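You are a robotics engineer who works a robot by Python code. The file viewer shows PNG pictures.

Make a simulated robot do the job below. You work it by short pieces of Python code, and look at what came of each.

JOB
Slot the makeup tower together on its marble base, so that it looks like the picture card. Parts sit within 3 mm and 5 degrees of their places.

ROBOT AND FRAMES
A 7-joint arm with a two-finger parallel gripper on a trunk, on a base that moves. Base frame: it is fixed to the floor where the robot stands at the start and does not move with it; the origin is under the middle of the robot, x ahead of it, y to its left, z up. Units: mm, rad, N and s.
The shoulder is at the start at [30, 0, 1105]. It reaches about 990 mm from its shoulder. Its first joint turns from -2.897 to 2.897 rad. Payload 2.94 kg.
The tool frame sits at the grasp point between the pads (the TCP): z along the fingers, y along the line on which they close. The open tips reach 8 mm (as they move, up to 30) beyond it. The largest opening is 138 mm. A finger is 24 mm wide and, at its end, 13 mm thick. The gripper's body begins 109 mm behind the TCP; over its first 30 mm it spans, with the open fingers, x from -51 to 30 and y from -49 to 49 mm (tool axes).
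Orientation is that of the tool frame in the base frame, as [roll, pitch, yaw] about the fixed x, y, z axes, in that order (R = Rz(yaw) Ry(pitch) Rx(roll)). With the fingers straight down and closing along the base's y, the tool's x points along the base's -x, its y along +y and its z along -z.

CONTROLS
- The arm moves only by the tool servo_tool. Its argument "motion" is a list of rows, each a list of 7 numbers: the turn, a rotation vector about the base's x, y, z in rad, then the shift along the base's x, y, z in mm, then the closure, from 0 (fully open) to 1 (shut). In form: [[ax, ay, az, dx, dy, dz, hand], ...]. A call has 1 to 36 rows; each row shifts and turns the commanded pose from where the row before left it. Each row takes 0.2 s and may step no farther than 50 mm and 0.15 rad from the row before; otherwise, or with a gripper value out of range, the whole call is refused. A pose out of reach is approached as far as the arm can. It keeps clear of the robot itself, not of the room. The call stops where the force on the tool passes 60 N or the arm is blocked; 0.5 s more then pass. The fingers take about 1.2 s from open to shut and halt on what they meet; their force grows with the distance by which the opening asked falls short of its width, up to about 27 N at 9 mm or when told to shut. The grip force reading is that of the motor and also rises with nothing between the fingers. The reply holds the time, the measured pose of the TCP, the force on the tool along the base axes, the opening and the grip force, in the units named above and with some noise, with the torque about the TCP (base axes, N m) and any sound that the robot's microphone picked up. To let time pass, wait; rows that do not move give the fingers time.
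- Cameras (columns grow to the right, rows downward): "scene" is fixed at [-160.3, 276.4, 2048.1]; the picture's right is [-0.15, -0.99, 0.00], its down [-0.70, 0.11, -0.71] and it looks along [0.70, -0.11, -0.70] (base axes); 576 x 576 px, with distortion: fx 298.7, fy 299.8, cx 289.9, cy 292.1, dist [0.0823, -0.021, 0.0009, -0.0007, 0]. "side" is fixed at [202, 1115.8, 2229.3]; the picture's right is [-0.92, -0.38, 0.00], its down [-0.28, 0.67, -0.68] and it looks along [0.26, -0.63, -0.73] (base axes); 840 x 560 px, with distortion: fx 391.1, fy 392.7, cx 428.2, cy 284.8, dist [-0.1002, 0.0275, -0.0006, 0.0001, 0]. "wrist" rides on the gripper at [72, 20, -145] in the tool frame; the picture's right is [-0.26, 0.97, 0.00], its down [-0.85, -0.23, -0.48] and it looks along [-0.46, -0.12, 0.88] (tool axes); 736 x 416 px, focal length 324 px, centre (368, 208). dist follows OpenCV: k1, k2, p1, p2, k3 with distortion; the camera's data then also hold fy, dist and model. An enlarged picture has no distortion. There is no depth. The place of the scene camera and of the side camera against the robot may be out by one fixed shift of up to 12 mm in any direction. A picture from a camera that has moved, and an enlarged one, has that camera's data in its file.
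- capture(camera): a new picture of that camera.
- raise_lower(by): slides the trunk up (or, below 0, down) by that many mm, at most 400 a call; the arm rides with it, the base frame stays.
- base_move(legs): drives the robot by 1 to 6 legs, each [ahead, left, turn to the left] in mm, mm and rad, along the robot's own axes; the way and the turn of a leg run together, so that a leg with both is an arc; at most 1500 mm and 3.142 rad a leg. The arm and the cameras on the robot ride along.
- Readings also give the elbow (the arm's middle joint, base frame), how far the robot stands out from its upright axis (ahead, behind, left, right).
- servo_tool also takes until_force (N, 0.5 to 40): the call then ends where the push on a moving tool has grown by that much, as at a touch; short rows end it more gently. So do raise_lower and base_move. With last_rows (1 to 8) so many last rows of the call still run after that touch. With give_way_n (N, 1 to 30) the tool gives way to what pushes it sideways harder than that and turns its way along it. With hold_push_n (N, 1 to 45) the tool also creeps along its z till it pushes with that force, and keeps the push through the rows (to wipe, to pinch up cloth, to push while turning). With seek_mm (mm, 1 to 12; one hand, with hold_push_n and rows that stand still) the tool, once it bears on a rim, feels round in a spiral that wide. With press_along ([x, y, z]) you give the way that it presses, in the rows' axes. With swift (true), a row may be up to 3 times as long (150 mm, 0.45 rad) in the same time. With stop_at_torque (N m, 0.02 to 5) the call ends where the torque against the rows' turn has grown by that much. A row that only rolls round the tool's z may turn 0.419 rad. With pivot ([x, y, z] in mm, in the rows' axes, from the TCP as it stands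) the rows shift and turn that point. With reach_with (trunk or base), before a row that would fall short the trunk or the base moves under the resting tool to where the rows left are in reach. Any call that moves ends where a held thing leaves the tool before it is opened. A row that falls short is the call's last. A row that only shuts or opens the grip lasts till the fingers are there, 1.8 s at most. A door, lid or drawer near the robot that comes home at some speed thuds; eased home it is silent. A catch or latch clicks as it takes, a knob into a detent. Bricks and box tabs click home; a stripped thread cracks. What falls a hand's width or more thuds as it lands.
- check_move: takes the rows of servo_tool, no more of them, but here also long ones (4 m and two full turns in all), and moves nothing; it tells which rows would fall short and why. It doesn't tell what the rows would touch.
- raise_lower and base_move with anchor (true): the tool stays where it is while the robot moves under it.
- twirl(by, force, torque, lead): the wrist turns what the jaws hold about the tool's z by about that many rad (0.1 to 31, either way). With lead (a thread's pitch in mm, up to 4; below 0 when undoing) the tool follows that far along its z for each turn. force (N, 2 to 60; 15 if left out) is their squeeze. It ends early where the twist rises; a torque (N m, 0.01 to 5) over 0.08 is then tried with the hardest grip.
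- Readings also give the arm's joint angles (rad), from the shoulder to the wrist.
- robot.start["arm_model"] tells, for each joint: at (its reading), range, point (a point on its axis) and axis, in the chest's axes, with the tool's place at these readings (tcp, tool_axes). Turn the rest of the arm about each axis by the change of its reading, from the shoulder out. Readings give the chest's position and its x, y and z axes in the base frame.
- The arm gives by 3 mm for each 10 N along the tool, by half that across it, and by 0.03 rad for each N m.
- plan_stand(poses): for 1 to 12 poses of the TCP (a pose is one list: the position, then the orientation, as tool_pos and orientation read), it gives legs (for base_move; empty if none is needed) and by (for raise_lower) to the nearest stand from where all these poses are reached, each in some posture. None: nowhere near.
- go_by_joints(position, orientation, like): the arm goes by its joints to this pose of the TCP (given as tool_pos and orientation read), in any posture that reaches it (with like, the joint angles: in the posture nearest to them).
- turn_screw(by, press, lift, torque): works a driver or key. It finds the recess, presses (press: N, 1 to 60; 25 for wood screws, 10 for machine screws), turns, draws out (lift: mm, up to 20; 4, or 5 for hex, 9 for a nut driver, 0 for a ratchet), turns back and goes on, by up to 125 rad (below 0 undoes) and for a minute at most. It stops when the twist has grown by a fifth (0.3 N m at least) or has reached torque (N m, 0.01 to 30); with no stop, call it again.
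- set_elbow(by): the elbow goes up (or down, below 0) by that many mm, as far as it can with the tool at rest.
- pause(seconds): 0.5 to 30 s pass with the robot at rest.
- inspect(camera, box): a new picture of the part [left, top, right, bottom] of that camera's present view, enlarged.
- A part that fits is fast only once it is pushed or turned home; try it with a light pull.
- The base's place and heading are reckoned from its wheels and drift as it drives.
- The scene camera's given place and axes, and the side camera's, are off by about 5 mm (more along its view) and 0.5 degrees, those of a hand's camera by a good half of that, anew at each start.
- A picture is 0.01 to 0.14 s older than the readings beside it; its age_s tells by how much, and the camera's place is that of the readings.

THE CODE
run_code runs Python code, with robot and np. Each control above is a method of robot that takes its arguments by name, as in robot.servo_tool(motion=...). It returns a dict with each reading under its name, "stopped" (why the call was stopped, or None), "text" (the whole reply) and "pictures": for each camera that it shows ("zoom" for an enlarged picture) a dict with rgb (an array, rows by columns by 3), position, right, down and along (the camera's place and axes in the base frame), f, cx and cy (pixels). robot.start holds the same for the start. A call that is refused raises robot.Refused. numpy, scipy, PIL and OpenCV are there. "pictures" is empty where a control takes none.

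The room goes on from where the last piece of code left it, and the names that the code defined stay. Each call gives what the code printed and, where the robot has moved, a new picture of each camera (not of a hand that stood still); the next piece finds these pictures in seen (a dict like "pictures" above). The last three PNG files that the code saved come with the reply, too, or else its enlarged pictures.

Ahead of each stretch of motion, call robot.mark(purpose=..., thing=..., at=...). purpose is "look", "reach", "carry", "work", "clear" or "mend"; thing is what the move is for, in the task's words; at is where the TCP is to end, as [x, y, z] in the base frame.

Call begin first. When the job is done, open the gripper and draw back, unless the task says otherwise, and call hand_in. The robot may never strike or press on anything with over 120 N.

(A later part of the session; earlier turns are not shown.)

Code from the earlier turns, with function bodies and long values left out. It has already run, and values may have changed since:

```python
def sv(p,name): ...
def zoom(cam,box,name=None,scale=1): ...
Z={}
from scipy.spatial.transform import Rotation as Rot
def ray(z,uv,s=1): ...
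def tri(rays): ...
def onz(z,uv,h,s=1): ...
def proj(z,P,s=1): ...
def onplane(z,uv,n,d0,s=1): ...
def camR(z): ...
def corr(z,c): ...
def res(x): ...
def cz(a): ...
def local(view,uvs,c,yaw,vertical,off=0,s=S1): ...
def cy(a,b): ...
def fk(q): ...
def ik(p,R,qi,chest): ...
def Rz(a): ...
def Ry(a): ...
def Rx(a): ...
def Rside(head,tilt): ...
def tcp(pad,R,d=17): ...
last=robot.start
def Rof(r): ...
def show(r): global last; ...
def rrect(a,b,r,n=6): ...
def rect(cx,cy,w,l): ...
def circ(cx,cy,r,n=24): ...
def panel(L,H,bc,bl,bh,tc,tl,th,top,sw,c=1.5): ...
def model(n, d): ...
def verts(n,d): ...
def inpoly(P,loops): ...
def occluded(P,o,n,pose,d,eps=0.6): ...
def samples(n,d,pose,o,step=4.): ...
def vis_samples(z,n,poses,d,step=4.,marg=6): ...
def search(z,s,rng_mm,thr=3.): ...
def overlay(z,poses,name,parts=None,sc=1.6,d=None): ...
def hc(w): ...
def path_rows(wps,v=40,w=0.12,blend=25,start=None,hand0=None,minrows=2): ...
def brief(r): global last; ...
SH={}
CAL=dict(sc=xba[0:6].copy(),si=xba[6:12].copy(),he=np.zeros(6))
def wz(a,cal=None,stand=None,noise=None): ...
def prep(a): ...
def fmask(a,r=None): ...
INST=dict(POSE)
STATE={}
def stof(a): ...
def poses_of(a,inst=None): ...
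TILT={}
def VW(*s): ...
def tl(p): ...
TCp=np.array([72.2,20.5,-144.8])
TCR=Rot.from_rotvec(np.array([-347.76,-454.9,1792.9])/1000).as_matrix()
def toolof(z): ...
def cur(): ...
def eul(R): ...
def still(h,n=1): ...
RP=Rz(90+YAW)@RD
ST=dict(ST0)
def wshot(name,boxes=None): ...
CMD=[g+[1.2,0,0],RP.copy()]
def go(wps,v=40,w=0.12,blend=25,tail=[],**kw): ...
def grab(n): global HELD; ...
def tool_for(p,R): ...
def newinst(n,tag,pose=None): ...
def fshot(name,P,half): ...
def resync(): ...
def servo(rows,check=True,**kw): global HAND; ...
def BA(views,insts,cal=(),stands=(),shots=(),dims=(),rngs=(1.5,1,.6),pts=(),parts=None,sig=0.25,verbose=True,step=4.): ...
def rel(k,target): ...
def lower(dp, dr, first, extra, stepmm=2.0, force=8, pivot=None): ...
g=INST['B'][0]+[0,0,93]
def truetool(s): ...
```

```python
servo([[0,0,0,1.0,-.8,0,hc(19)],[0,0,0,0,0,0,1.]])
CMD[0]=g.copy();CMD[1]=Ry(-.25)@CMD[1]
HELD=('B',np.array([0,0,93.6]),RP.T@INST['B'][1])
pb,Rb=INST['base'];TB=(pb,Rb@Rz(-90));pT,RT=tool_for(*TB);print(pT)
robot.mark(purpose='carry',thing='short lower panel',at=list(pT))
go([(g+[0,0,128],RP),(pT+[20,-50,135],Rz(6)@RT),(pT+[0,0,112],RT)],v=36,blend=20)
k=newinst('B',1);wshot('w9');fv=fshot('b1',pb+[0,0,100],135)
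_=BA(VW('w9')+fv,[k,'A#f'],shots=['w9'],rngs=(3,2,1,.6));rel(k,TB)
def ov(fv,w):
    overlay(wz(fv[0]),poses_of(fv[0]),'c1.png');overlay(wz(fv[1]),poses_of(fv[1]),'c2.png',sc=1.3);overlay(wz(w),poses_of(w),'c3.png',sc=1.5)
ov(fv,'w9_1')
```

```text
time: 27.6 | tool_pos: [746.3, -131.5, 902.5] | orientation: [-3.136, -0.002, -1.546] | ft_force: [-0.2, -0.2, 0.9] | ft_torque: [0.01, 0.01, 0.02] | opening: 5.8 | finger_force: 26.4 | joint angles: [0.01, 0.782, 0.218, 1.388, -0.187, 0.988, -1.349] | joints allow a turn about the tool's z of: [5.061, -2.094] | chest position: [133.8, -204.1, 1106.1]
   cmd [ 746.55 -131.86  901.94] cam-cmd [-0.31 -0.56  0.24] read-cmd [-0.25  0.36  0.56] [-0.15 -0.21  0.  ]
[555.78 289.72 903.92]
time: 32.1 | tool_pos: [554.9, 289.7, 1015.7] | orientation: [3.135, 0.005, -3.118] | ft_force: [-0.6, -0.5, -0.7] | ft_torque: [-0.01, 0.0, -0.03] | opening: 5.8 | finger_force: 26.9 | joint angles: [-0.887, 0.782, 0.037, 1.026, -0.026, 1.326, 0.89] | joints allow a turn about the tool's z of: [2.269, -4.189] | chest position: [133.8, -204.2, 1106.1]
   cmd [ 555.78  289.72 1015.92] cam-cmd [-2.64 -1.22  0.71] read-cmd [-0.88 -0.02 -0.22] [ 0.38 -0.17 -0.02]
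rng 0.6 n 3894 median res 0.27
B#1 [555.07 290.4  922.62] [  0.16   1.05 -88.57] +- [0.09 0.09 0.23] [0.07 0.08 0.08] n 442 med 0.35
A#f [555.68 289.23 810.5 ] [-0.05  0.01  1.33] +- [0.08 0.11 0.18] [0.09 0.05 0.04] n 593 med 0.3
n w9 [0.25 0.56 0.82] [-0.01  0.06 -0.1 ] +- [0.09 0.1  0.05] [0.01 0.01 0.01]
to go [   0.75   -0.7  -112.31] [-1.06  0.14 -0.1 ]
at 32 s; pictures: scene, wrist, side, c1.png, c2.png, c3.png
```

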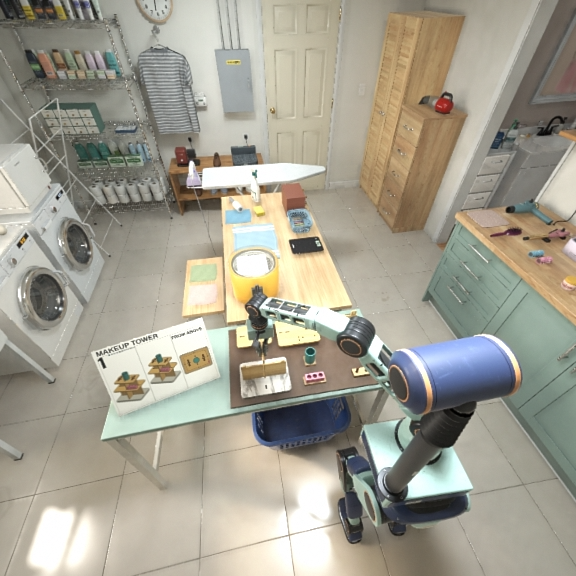

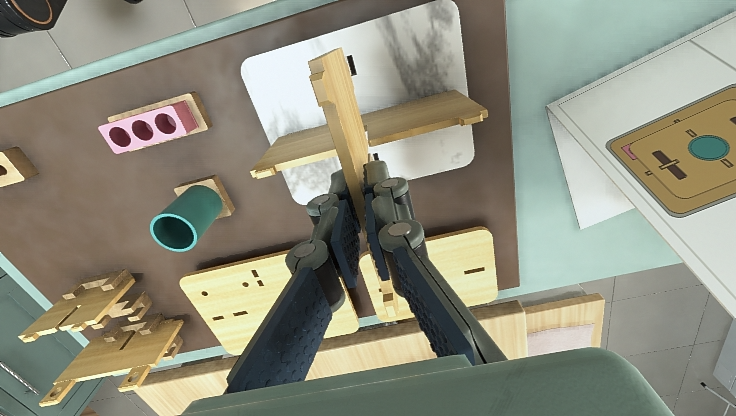

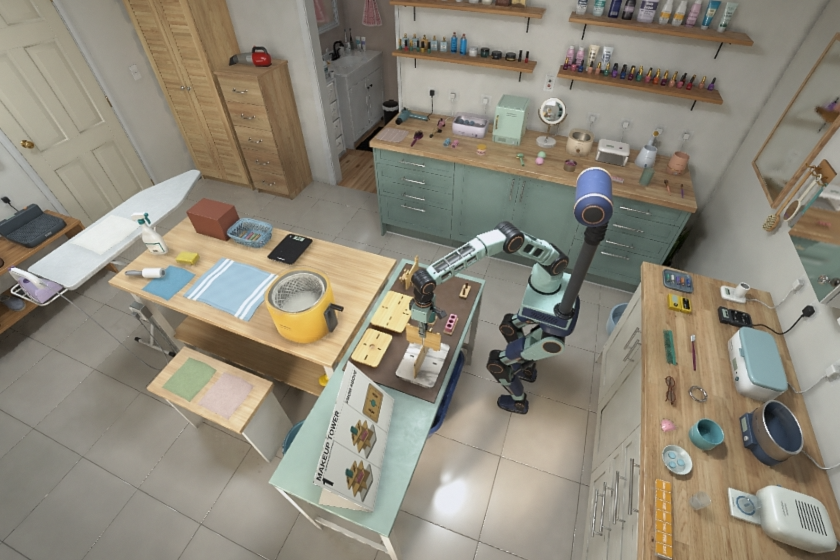

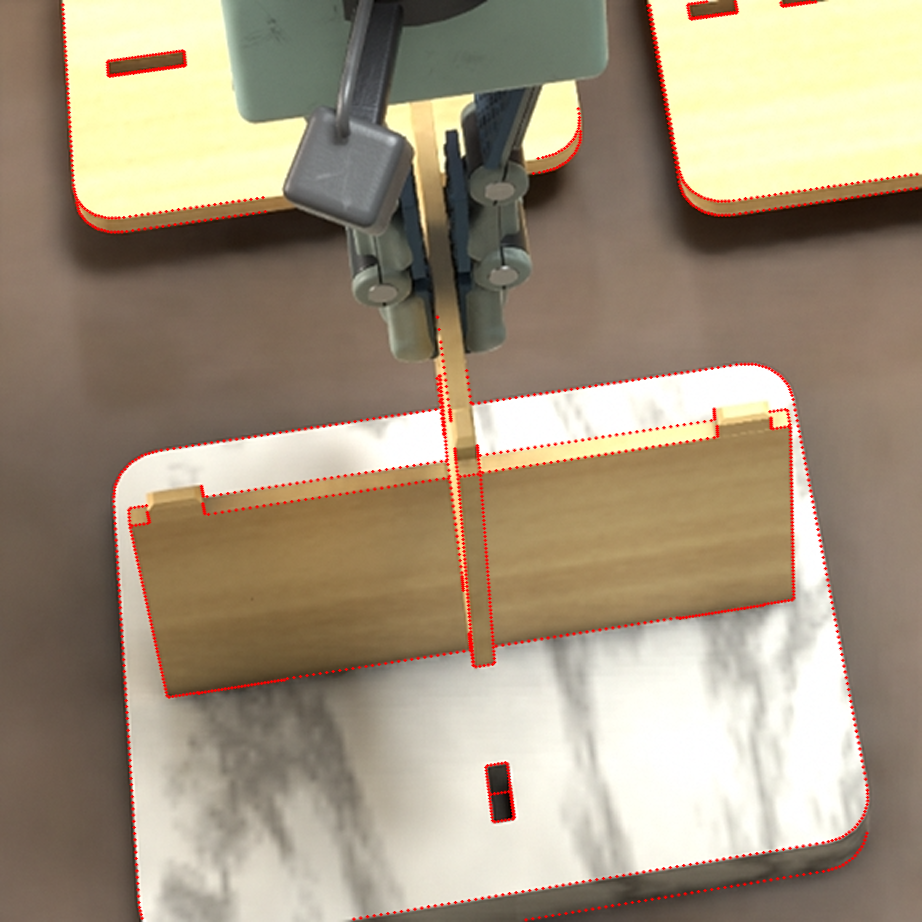

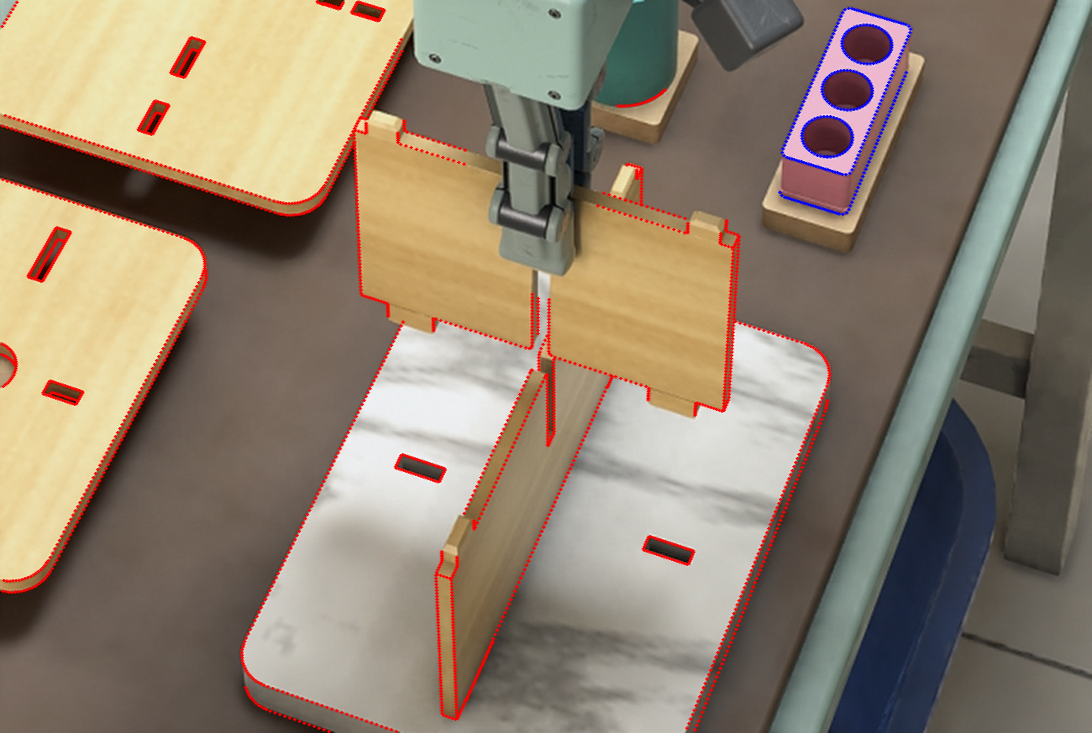

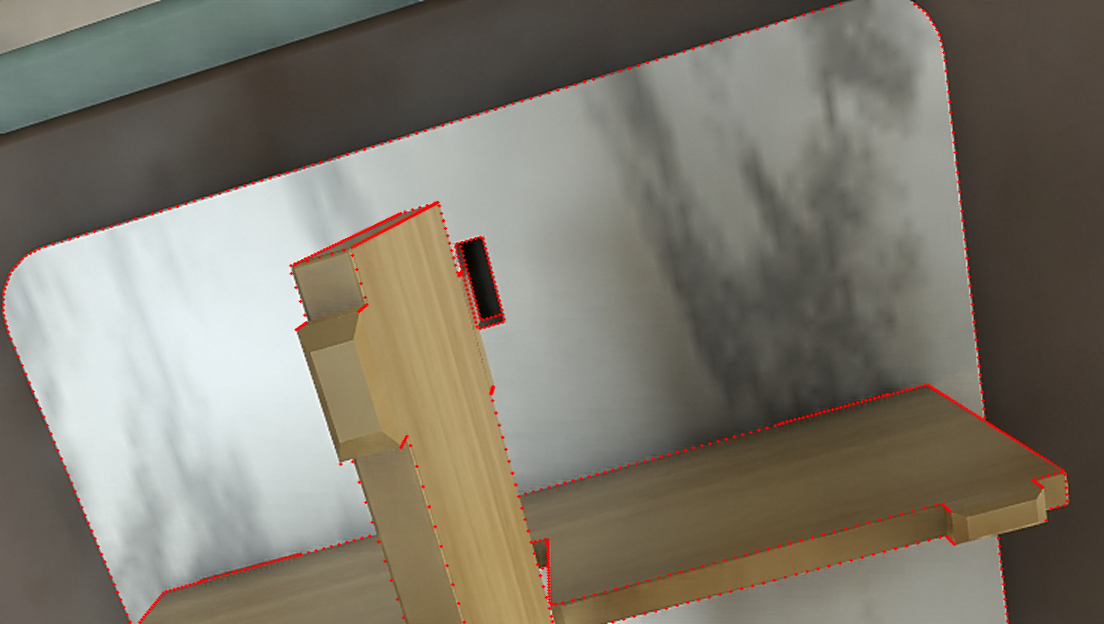

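```python
Tt=(pb+Rb@[0,-9,50],TB[1]);dp,dr=rel('B#1',Tt)
robot.mark(purpose='mend',thing='short lower panel',at=list(CMD[0]+dp))
dr=dr*.85
sh=np.array([dp[0],dp[1],0])+np.cross(dr,CMD[0]-INST['B#1'][0])
rows=[list(np.r_[dr*f,sh*f+[0,0,-z],1]) for f,z in((.5,2),(.5,3))]+[[0,0,0,0,0,-3,1]]*4+[[0,0,0,0,0,-5,1]]*8+[[0,0,0,0,0,-2,1]]*3
servo(rows,until_force=5)
k=newinst('B',2,Tt);wshot('w10');fv=fshot('b2',pb+[0,0,80],125)
_=BA(VW('w10')+fv,[k],shots=['w10'],rngs=(3,2,1,.6));rel(k,Tt);ov(fv,'w10_1')
```

```text
to go [  0.96  -9.7  -62.31] [-1.06  0.14 -0.1 ]
time: 34.0 | tool_pos: [556.8, 279.8, 1004.1] | orientation: [-3.131, 0.0, -3.118] | ft_force: [-0.4, -0.2, -1.2] | ft_torque: [0.0, -0.02, -0.02] | opening: 5.8 | finger_force: 26.5 | joint angles: [-0.88, 0.787, 0.033, 1.051, -0.031, 1.311, 0.881] | joints allow a turn about the tool's z of: [2.443, -4.189] | chest position: [133.8, -204.1, 1106.0] | stopped in row 7: the force on the tool changed by as much as was asked; the commanded pose now lies on the row's line, as far along as the tool got
STOPPED stopped in row 7: the force on the tool changed by as much as was asked; the commanded pose now lies on the row's line, as far along as the tool got
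   cmd [ 556.5   279.65 1003.79] cam-cmd [-0.3  -0.15 -0.31] read-cmd [0.3  0.15 0.31] [0. 0. 0.]
rng 0.6 n 3339 median res 0.24
B#2 [558.27 279.39 857.63] [  0.39  -0.33 -88.79] +- [0.18 0.22 0.97] [0.19 0.15 0.17] n 177 med 0.58
n w10 [ 1.09  0.47 -0.16] [-0.09 -0.02 -0.07] +- [0.08 0.09 0.05] [0.01 0.01 0.  ]
to go [-2.24  1.32  2.69] [0.32 0.4  0.12]
at 34 s; pictures: scene, wrist, side, c1.png, c2.png, c3.png
```

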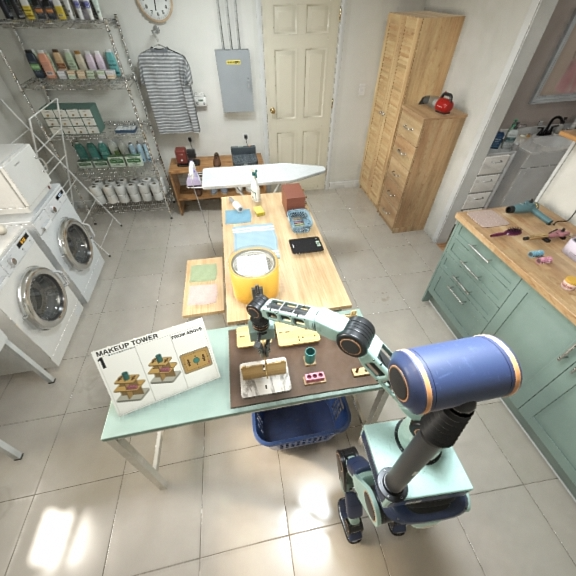

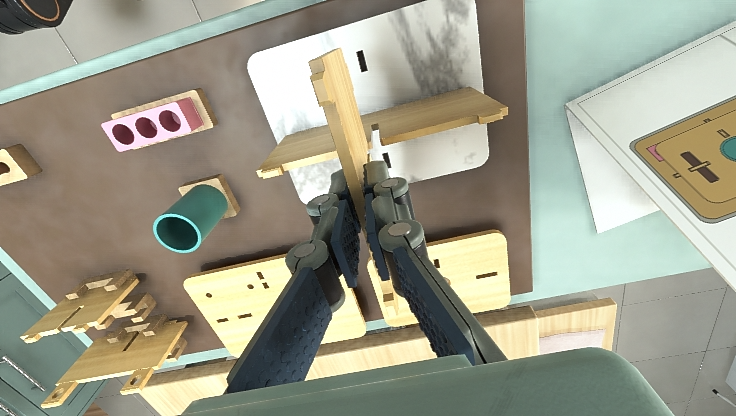

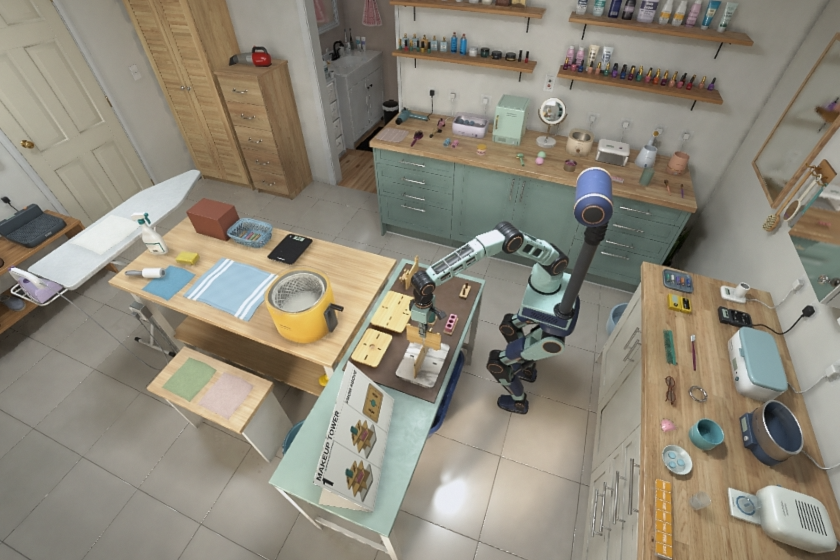

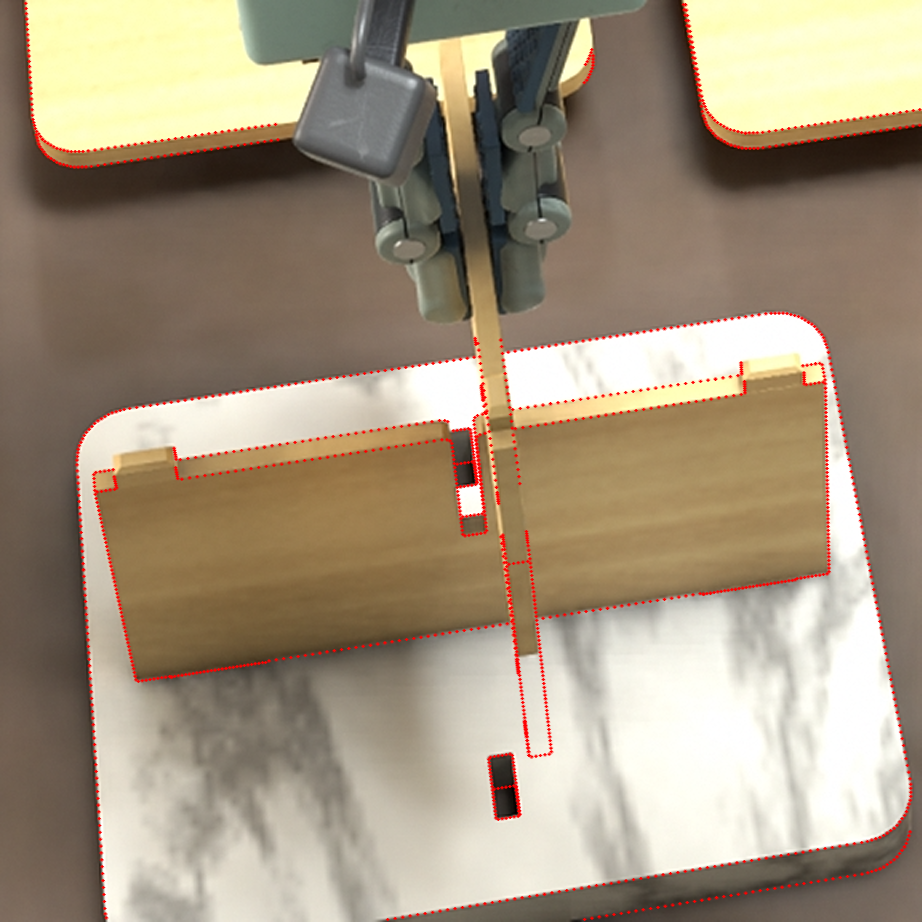

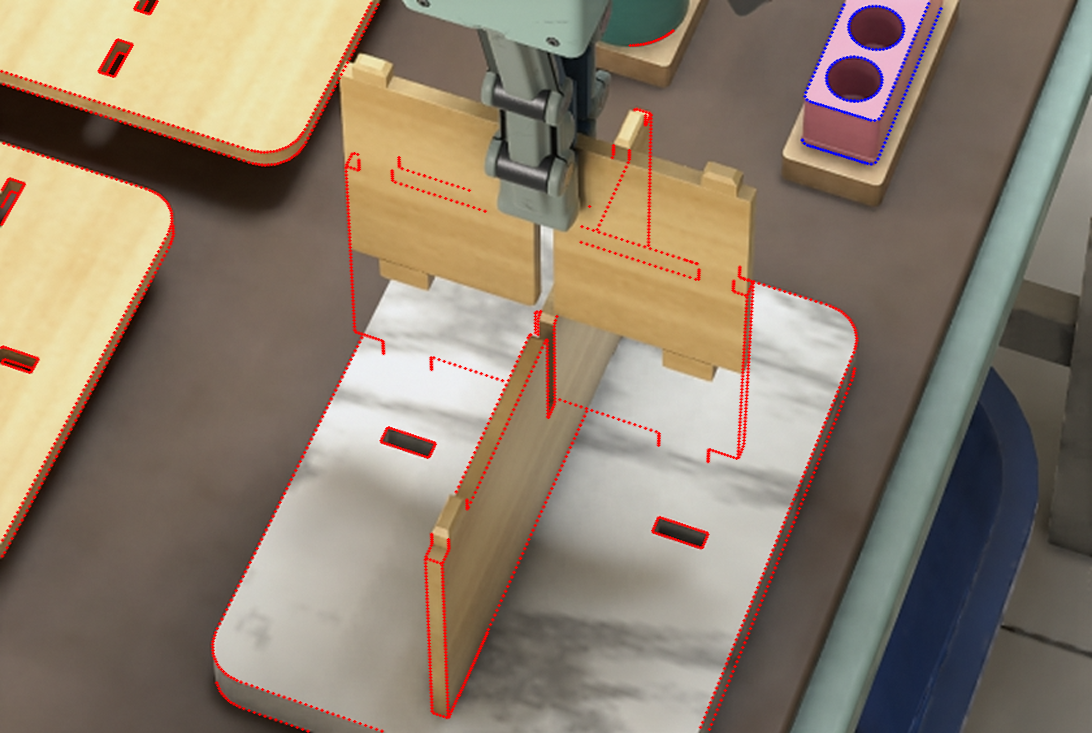

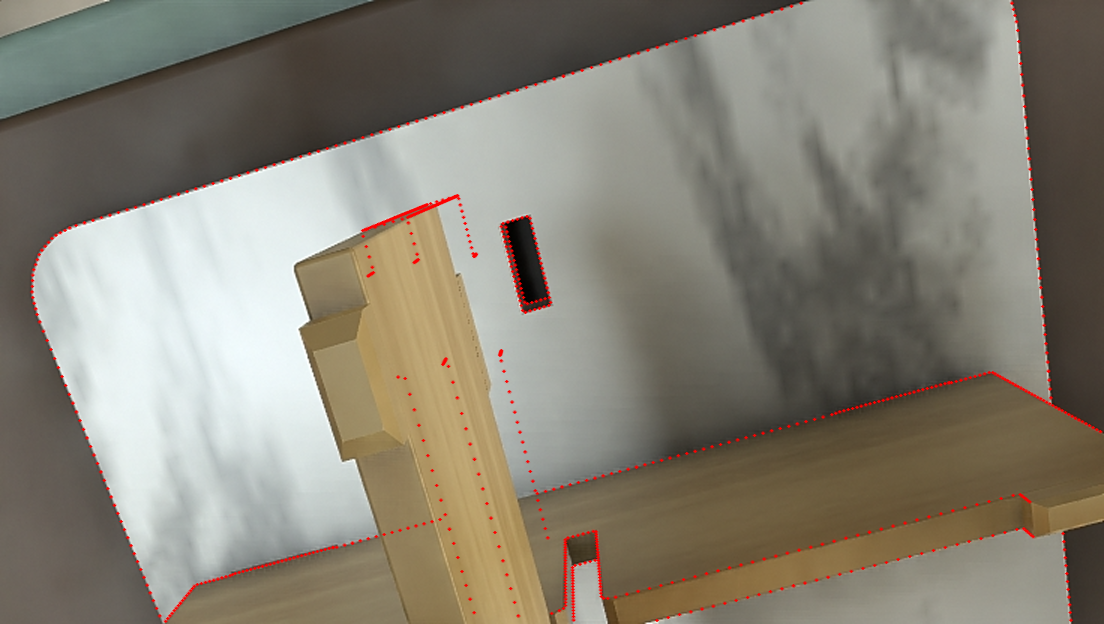

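```python
def sethold(s,k):
    global HELD
    p,R=truetool(s);HELD=(k.split('#')[0],R.T@(INST[k][0]-p),R.T@INST[k][1]);print('held',HELD[1],eul(HELD[2]))
def fitheld(s,fv,extra=(),rngs=(2,1,.6)):
    k=STATE[s][HELD[0]]
    p,R=truetool(s);INST[k]=(p+R@HELD[1],R@HELD[2])
    BA(VW(s),[],shots=[s],rngs=(2.5,1.2),parts=[n for n in ST if n!=HELD[0]],verbose=False)
    p,R=truetool(s);INST[k]=(p+R@HELD[1],R@HELD[2])
    BA(VW(s)+fv,[k]+list(extra),shots=[s],rngs=rngs);sethold(s,k);p,R=truetool(s);print('true-cmd',p-CMD[0],np.degrees(Rot.from_matrix(R@CMD[1].T).as_rotvec()));return k
sethold('w9','B#1');fitheld('w10',fv,['A#f']);rel('B#2',Tt)
f2=fshot('b2z',pb+[0,-9,100],45);overlay(wz(f2[1]),poses_of(f2[1]),'c1.png',sc=1.3);sv(Z[f2[1]],'c2.png')
```

```text
held [-0.63  1.09 93.59] [179.95  -0.69 -90.  ]
rng 0.6 n 3623 median res 0.22
B#2 [557.73 280.04 909.98] [ -0.05  -0.28 -88.61] +- [0.09 0.1  0.26] [0.07 0.08 0.09] n 433 med 0.32
A#f [555.69 289.32 810.83] [-0.04  0.01  1.32] +- [0.07 0.11 0.17] [0.08 0.05 0.03] n 685 med 0.3
n w10 [ 1.2   0.56 -0.15] [-0.08 -0.03 -0.07] +- [0.08 0.1  0.05] [0.01 0.01 0.01]
held [-0.72  0.6  94.  ] [179.98  -0.33 -89.96]
true-cmd [0.56 0.78 0.19] [-0.08 -0.06  0.05]
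to go [ -1.71   0.67 -49.66] [ 0.28 -0.04 -0.06]
at 34 s; pictures: c1.png, c2.png
```

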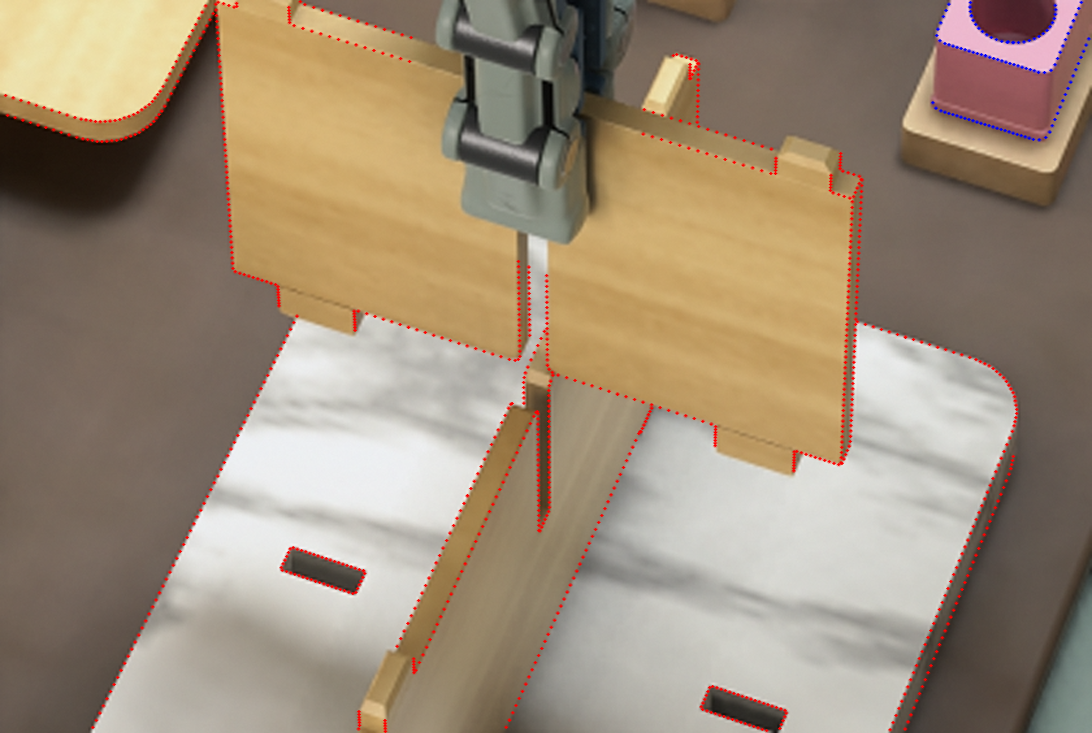

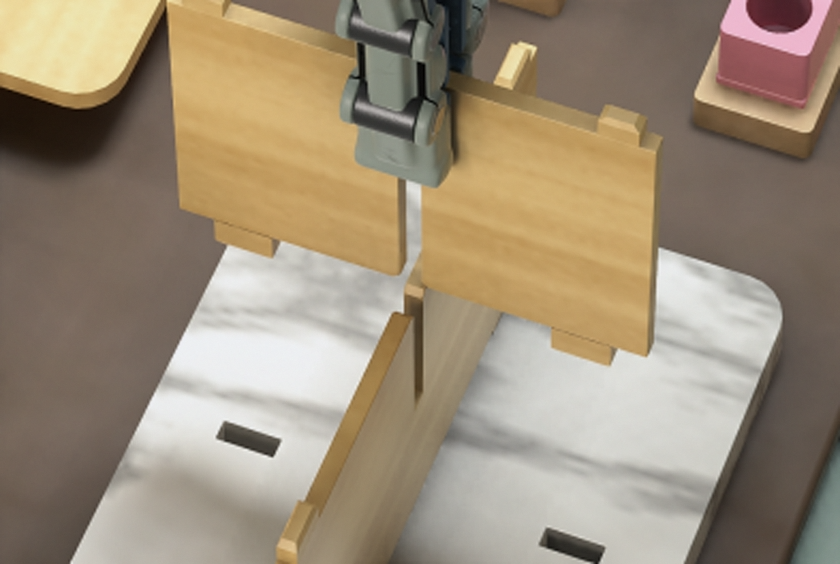

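```python
rows=[[0,0,0,-1.0,0,.6,1],[0,0,0,-.8,0,0,1],[0,0,0,0,0,-1.6,1],[0,0,0,0,0,-2,1],[0,0,0,0,0,-3,1]]+[[0,0,0,0,0,-5,1]]*8+[[0,0,0,0,0,-2,1]]*3
servo(rows,until_force=5)
k=newinst('B',3);wshot('w11');fv=fshot('b3',pb+[0,0,80],125)
fitheld('w11',fv,['A#f']);rel(k,Tt);ov(fv,'w11_1')
```

```text
time: 37.4 | tool_pos: [555.3, 281.3, 954.1] | orientation: [-3.129, 0.0, -3.118] | ft_force: [-0.3, -0.8, 2.9] | ft_torque: [-0.02, 0.01, -0.02] | opening: 5.8 | finger_force: 26.4 | joint angles: [-0.881, 0.829, 0.033, 1.121, -0.033, 1.203, 0.887] | joints allow a turn about the tool's z of: [2.443, -4.363] | chest position: [133.6, -204.4, 1106.2]
   cmd [554.7  279.65 951.79] cam-cmd [0.73 0.93 2.55] read-cmd [0.6  1.65 2.31] [-0.09 -0.02 -0.  ]
rng 0.6 n 3172 median res 0.21
B#3 [556.75 280.49 860.49] [ -0.13  -0.36 -88.63] +- [0.1  0.11 0.28] [0.08 0.08 0.09] n 391 med 0.33
A#f [555.71 289.32 810.85] [-0.06  0.68  1.32] +- [0.08 0.1  0.17] [0.08 0.06 0.04] n 569 med 0.26
n w11 [0.67 0.44 0.36] [-0.03 -0.03 -0.06] +- [0.08 0.09 0.05] [0.01 0.01 0.01]
held [-0.63  0.61 93.78] [179.92  -0.32 -89.95]
true-cmd [1.5  1.33 2.48] [-0.15 -0.03  0.04]
to go [-0.72  0.22 -0.18] [ 0.36 -0.12 -0.04]
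at 37 s; pictures: scene, wrist, side, c1.png, c2.png, c3.png
```

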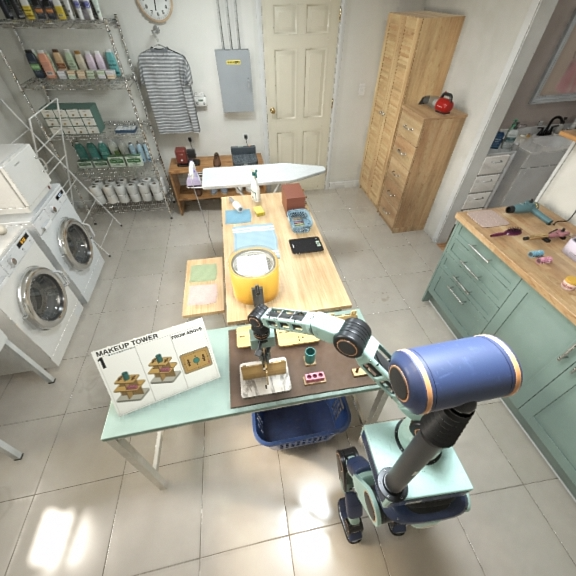

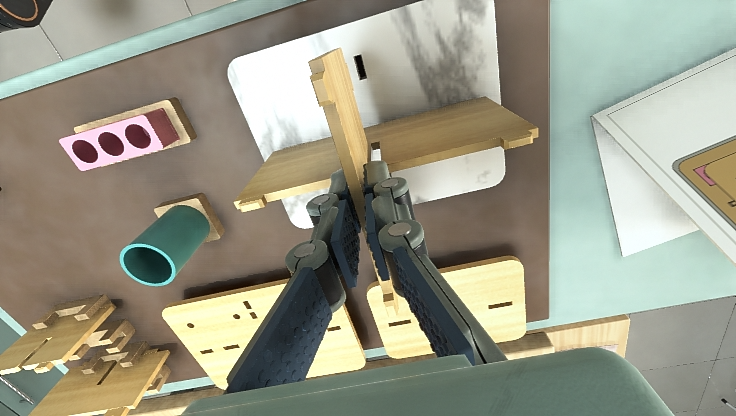

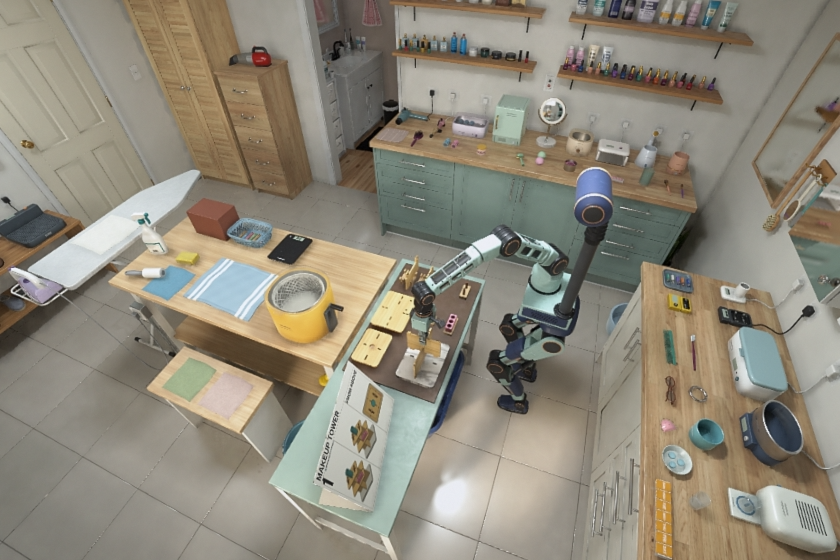

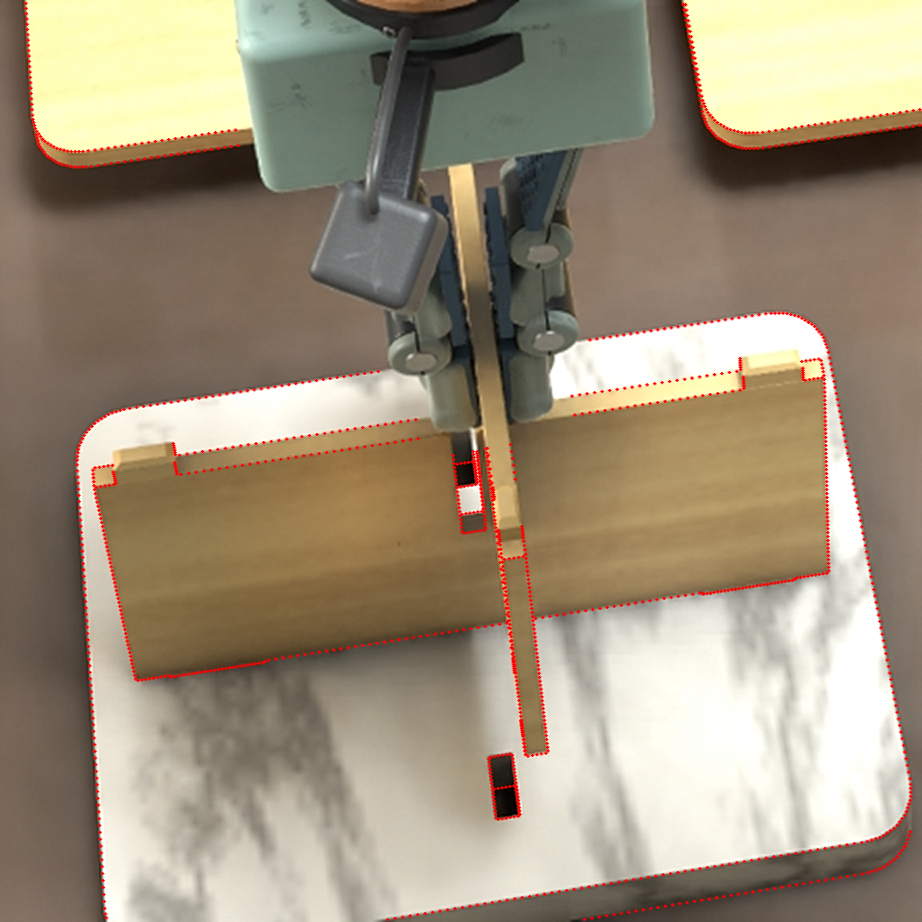

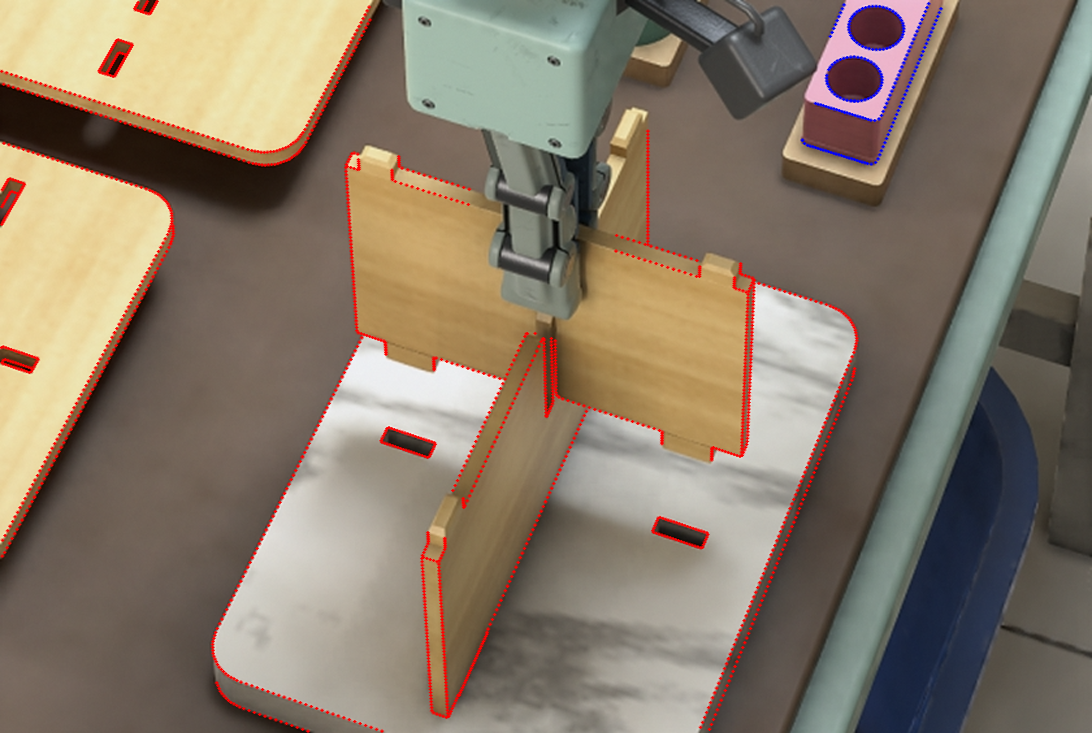

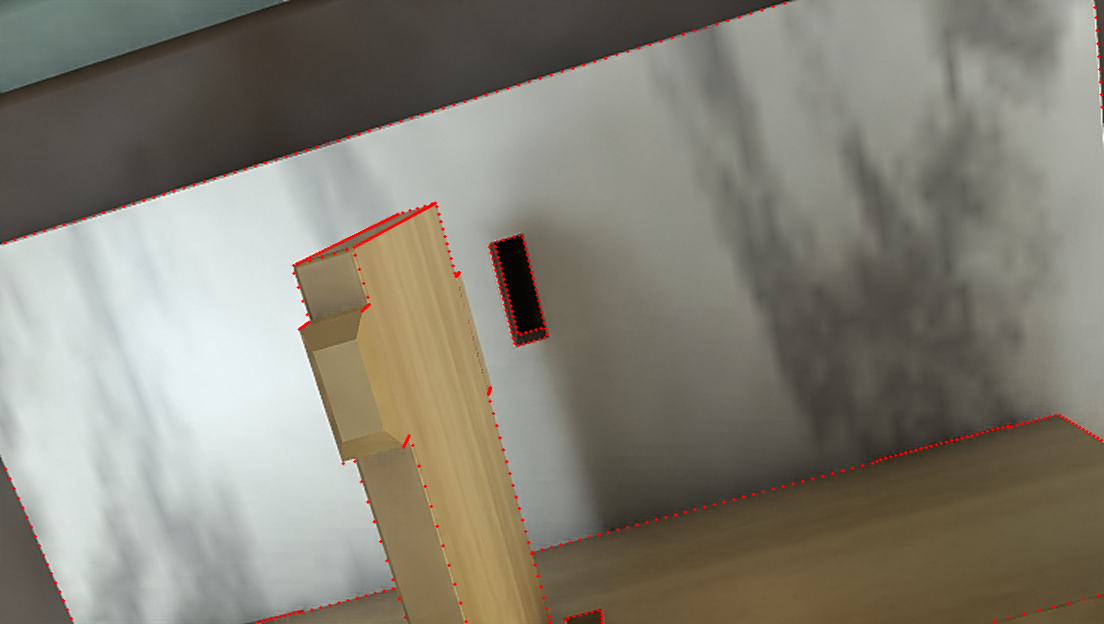

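```python
CMD[0]=CMD[0]+[1.4,1.3,.3]
servo([[0,0,0,0,0,1.2,1]]+still(hc(22)))
go([(CMD[0]+Rb@[-23,0,0],None)],v=15,tail=still(1))
HELD=('B',HELD[1]+[-23,0,-.8],HELD[2])
robot.mark(purpose='carry',thing='short lower panel',at=list(tool_for(*TB)[0]))
servo([[0,0,0,-.3,0,2.2,1],[0,0,0,-.4,4.4,1,1],[0,0,0,0,4.4,0,1]])
k=newinst('B',4);wshot('w12');fv=fshot('b4',pb+[0,0,80],125)
fitheld('w12',fv,['A#f'],rngs=(3,2,1,.6));rel(k,TB);ov(fv,'w12_1')
```

```text
time: 38.1 | tool_pos: [555.6, 280.9, 951.9] | orientation: [-3.129, 0.0, -3.118] | ft_force: [-0.3, -0.2, 1.4] | ft_torque: [0.0, -0.01, -0.04] | opening: 21.9 | finger_force: 0.1 | joint angles: [-0.881, 0.831, 0.031, 1.124, -0.033, 1.197, 0.887] | joints allow a turn about the tool's z of: [2.443, -4.363] | chest position: [133.8, -204.1, 1106.0]
   cmd [556.1  280.95 953.29] cam-cmd [-0.45 -0.61 -1.36] read-cmd [-0.5  -0.05 -1.39] [-0.28 -0.04 -0.12]
time: 40.0 | tool_pos: [533.2, 280.8, 952.9] | orientation: [-3.129, 0.002, -3.118] | ft_force: [-0.8, 0.7, 0.6] | ft_torque: [0.0, -0.03, -0.01] | opening: 6.0 | finger_force: 25.7 | joint angles: [-0.909, 0.784, 0.033, 1.21, -0.035, 1.157, 0.918] | joints allow a turn about the tool's z of: [2.443, -4.363] | chest position: [133.8, -204.1, 1106.1]
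   cmd [533.1  280.42 953.29] cam-cmd [ 0.01  0.6  -0.52] read-cmd [ 0.1   0.38 -0.39] [-0.08 -0.05  0.  ]
time: 40.9 | tool_pos: [531.4, 289.4, 954.6] | orientation: [-3.128, 0.0, -3.117] | ft_force: [-0.1, -0.1, -0.4] | ft_torque: [-0.03, -0.01, -0.05] | opening: 6.0 | finger_force: 26.3 | joint angles: [-0.92, 0.801, 0.033, 1.168, -0.035, 1.182, 0.927] | joints allow a turn about the tool's z of: [2.443, -4.363] | chest position: [133.8, -203.9, 1106.1]
   cmd [532.4  289.22 956.49] cam-cmd [-1.37 -0.23 -1.49] read-cmd [-1.    0.18 -1.89] [-0.15 -0.05  0.04]
rng 0.6 n 2817 median res 0.21
B#4 [554.67 289.7  863.06] [ -0.08  -0.32 -88.72] +- [0.12 0.14 0.31] [0.08 0.11 0.1 ] n 339 med 0.29
A#f [555.55 289.59 810.89] [-0.07 -0.42  1.33] +- [0.09 0.09 0.19] [0.08 0.06 0.04] n 471 med 0.25
n w12 [1.02 0.93 0.38] [-0.11 -0.01 -0.03] +- [0.09 0.1  0.05] [0.02 0.01 0.01]
held [-22.07   0.66  92.22] [179.86  -0.41 -89.83]
true-cmd [ 0.1   0.43 -1.24] [-0.19 -0.15  0.07]
to go [  1.14   0.   -52.74] [ 0.32 -0.07  0.05]
at 41 s; pictures: scene, wrist, side, c1.png, c2.png, c3.png
```

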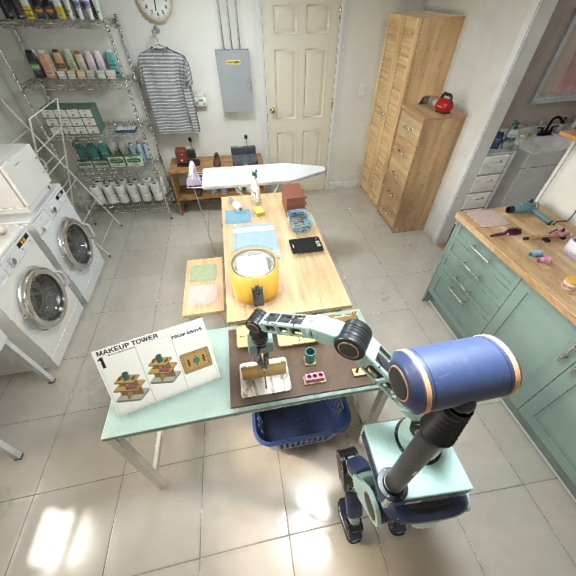

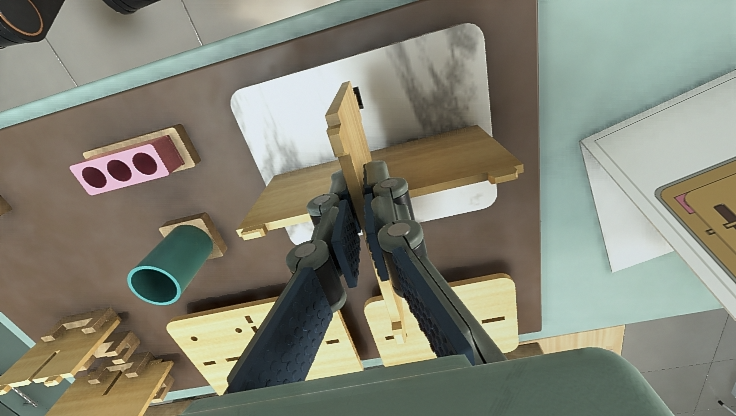

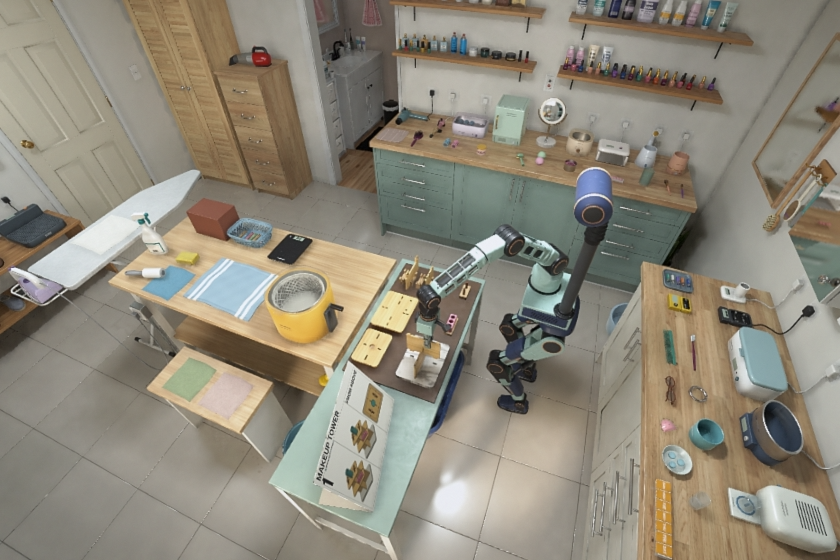

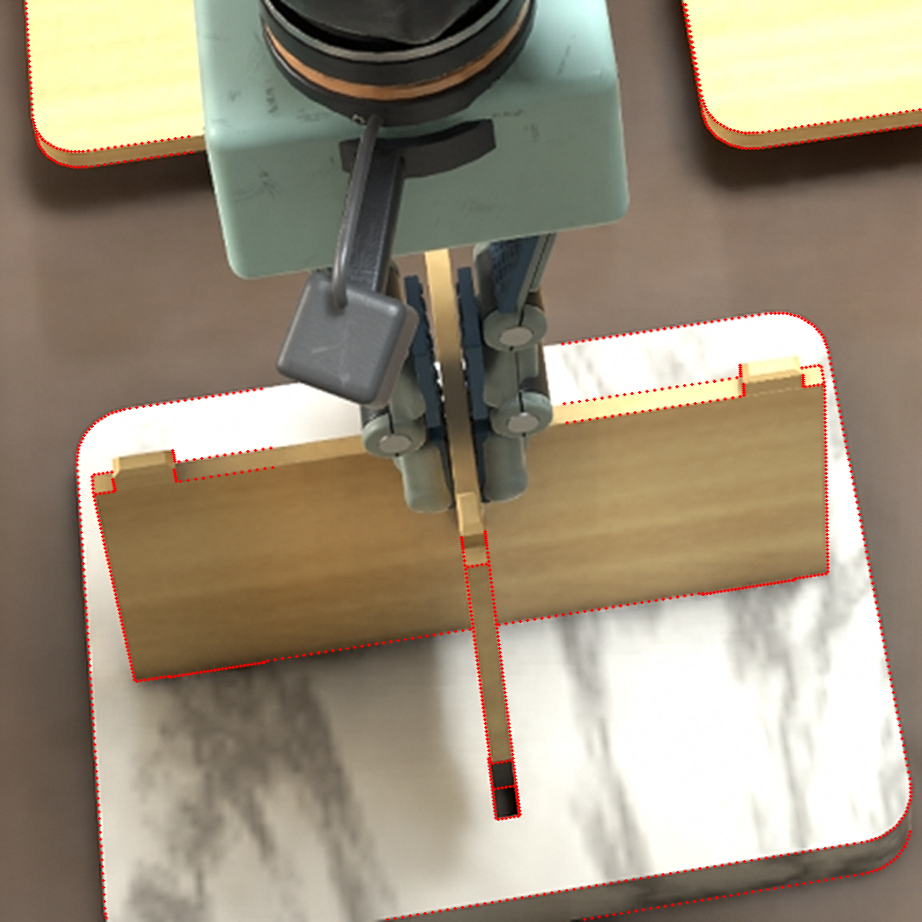

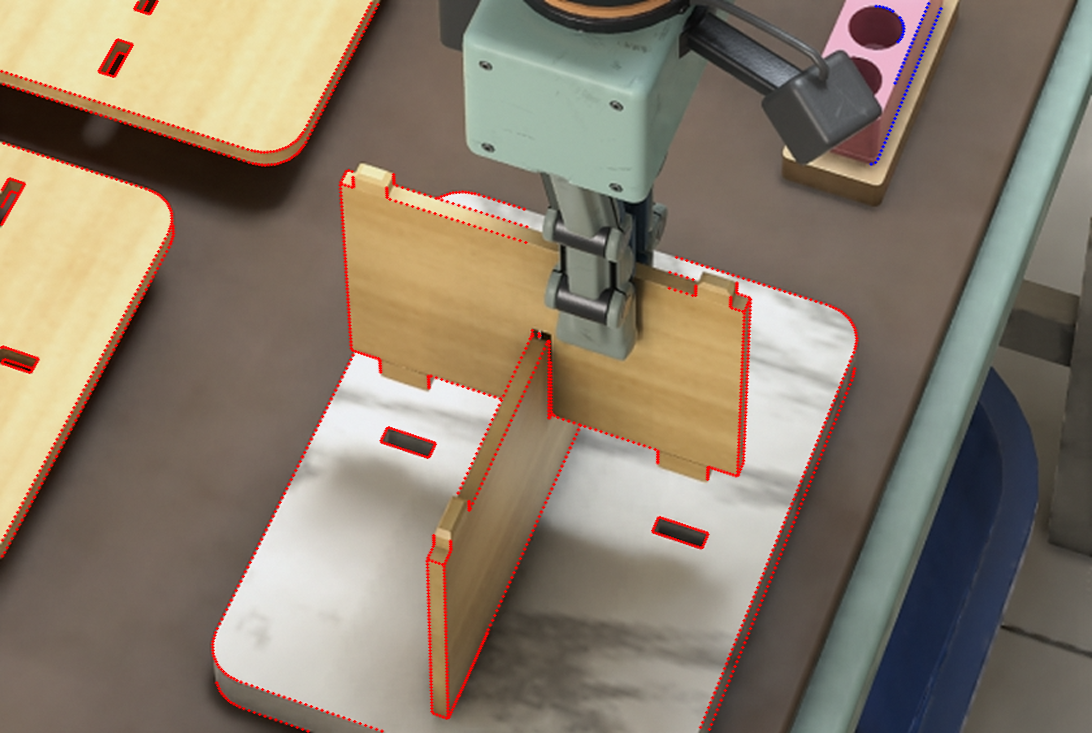

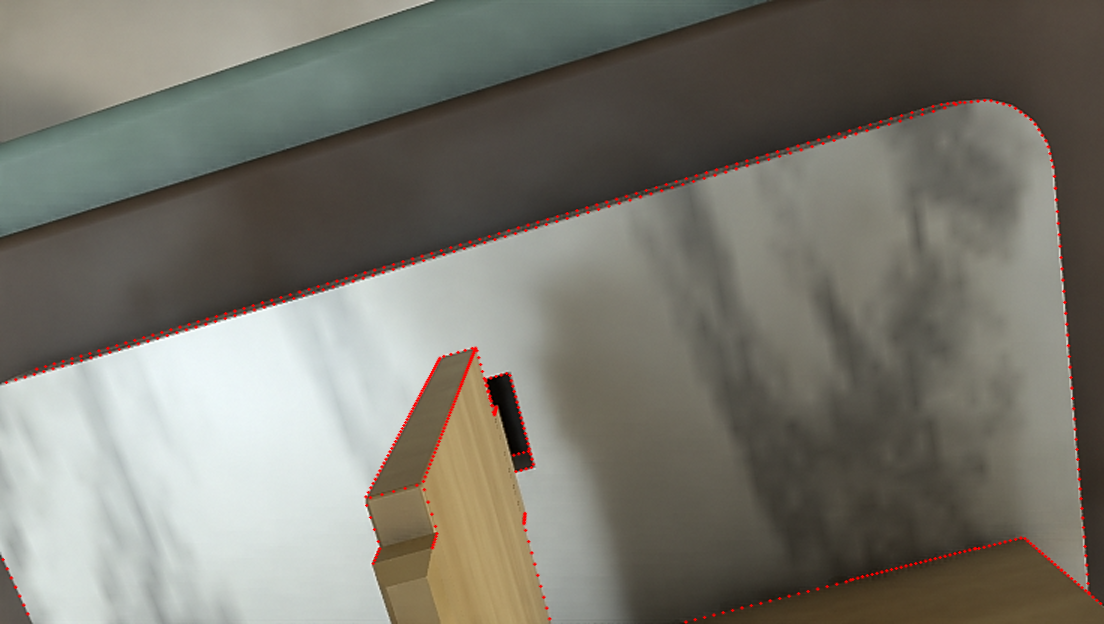

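```python
rows=[[.002,0,0,.4,-.2,-2,1],[.002,0,0,.3,-.2,-2,1],[0,0,0,0,0,-3,1]]+[[0,0,0,0,0,-5,1]]*6+[[0,0,0,0,0,-3,1]]+[[0,0,0,0,0,-2,1]]*3+[[0,0,0,0,0,-3,1]]*4
servo(rows,until_force=10)
k=newinst('B',5);wshot('w13');fv=fshot('b5',pb+[0,0,60],125)
fitheld('w13',fv,['A#f']);rel(k,TB);ov(fv,'w13_1')
```

```text
time: 44.5 | tool_pos: [533.0, 290.0, 903.0] | orientation: [-3.132, 0.0, -3.117] | ft_force: [0.3, -1.1, 7.7] | ft_torque: [-0.06, 0.03, 0.03] | opening: 6.0 | finger_force: 26.5 | joint angles: [-0.916, 0.866, 0.035, 1.21, -0.035, 1.077, 0.927] | joints allow a turn about the tool's z of: [2.443, -4.363] | chest position: [133.5, -204.5, 1104.5]
   cmd [533.1  288.82 898.49] cam-cmd [-0.99  0.03  4.29] read-cmd [-0.1   1.18  4.51] [-0.31  0.03 -0.03]
rng 0.6 n 2317 median res 0.19
B#5 [555.44 289.91 810.51] [ -0.06  -0.23 -88.75] +- [0.15 0.15 0.33] [0.09 0.12 0.08] n 309 med 0.3
A#f [555.55 290.08 810.82] [-0.01 -0.    1.33] +- [0.09 0.1  0.17] [0.08 0.07 0.05] n 399 med 0.23
n w13 [0.93 0.76 0.64] [-0.    0.06 -0.01] +- [0.11 0.1  0.06] [0.02 0.02 0.01]
held [-22.27   0.62  92.03] [-179.96   -0.34  -89.86]
true-cmd [0.22 0.85 4.08] [-0.27  0.01  0.  ]
to go [ 0.38 -0.2  -0.19] [ 0.23 -0.05  0.08]
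at 45 s; pictures: scene, wrist, side, c1.png, c2.png, c3.png
```

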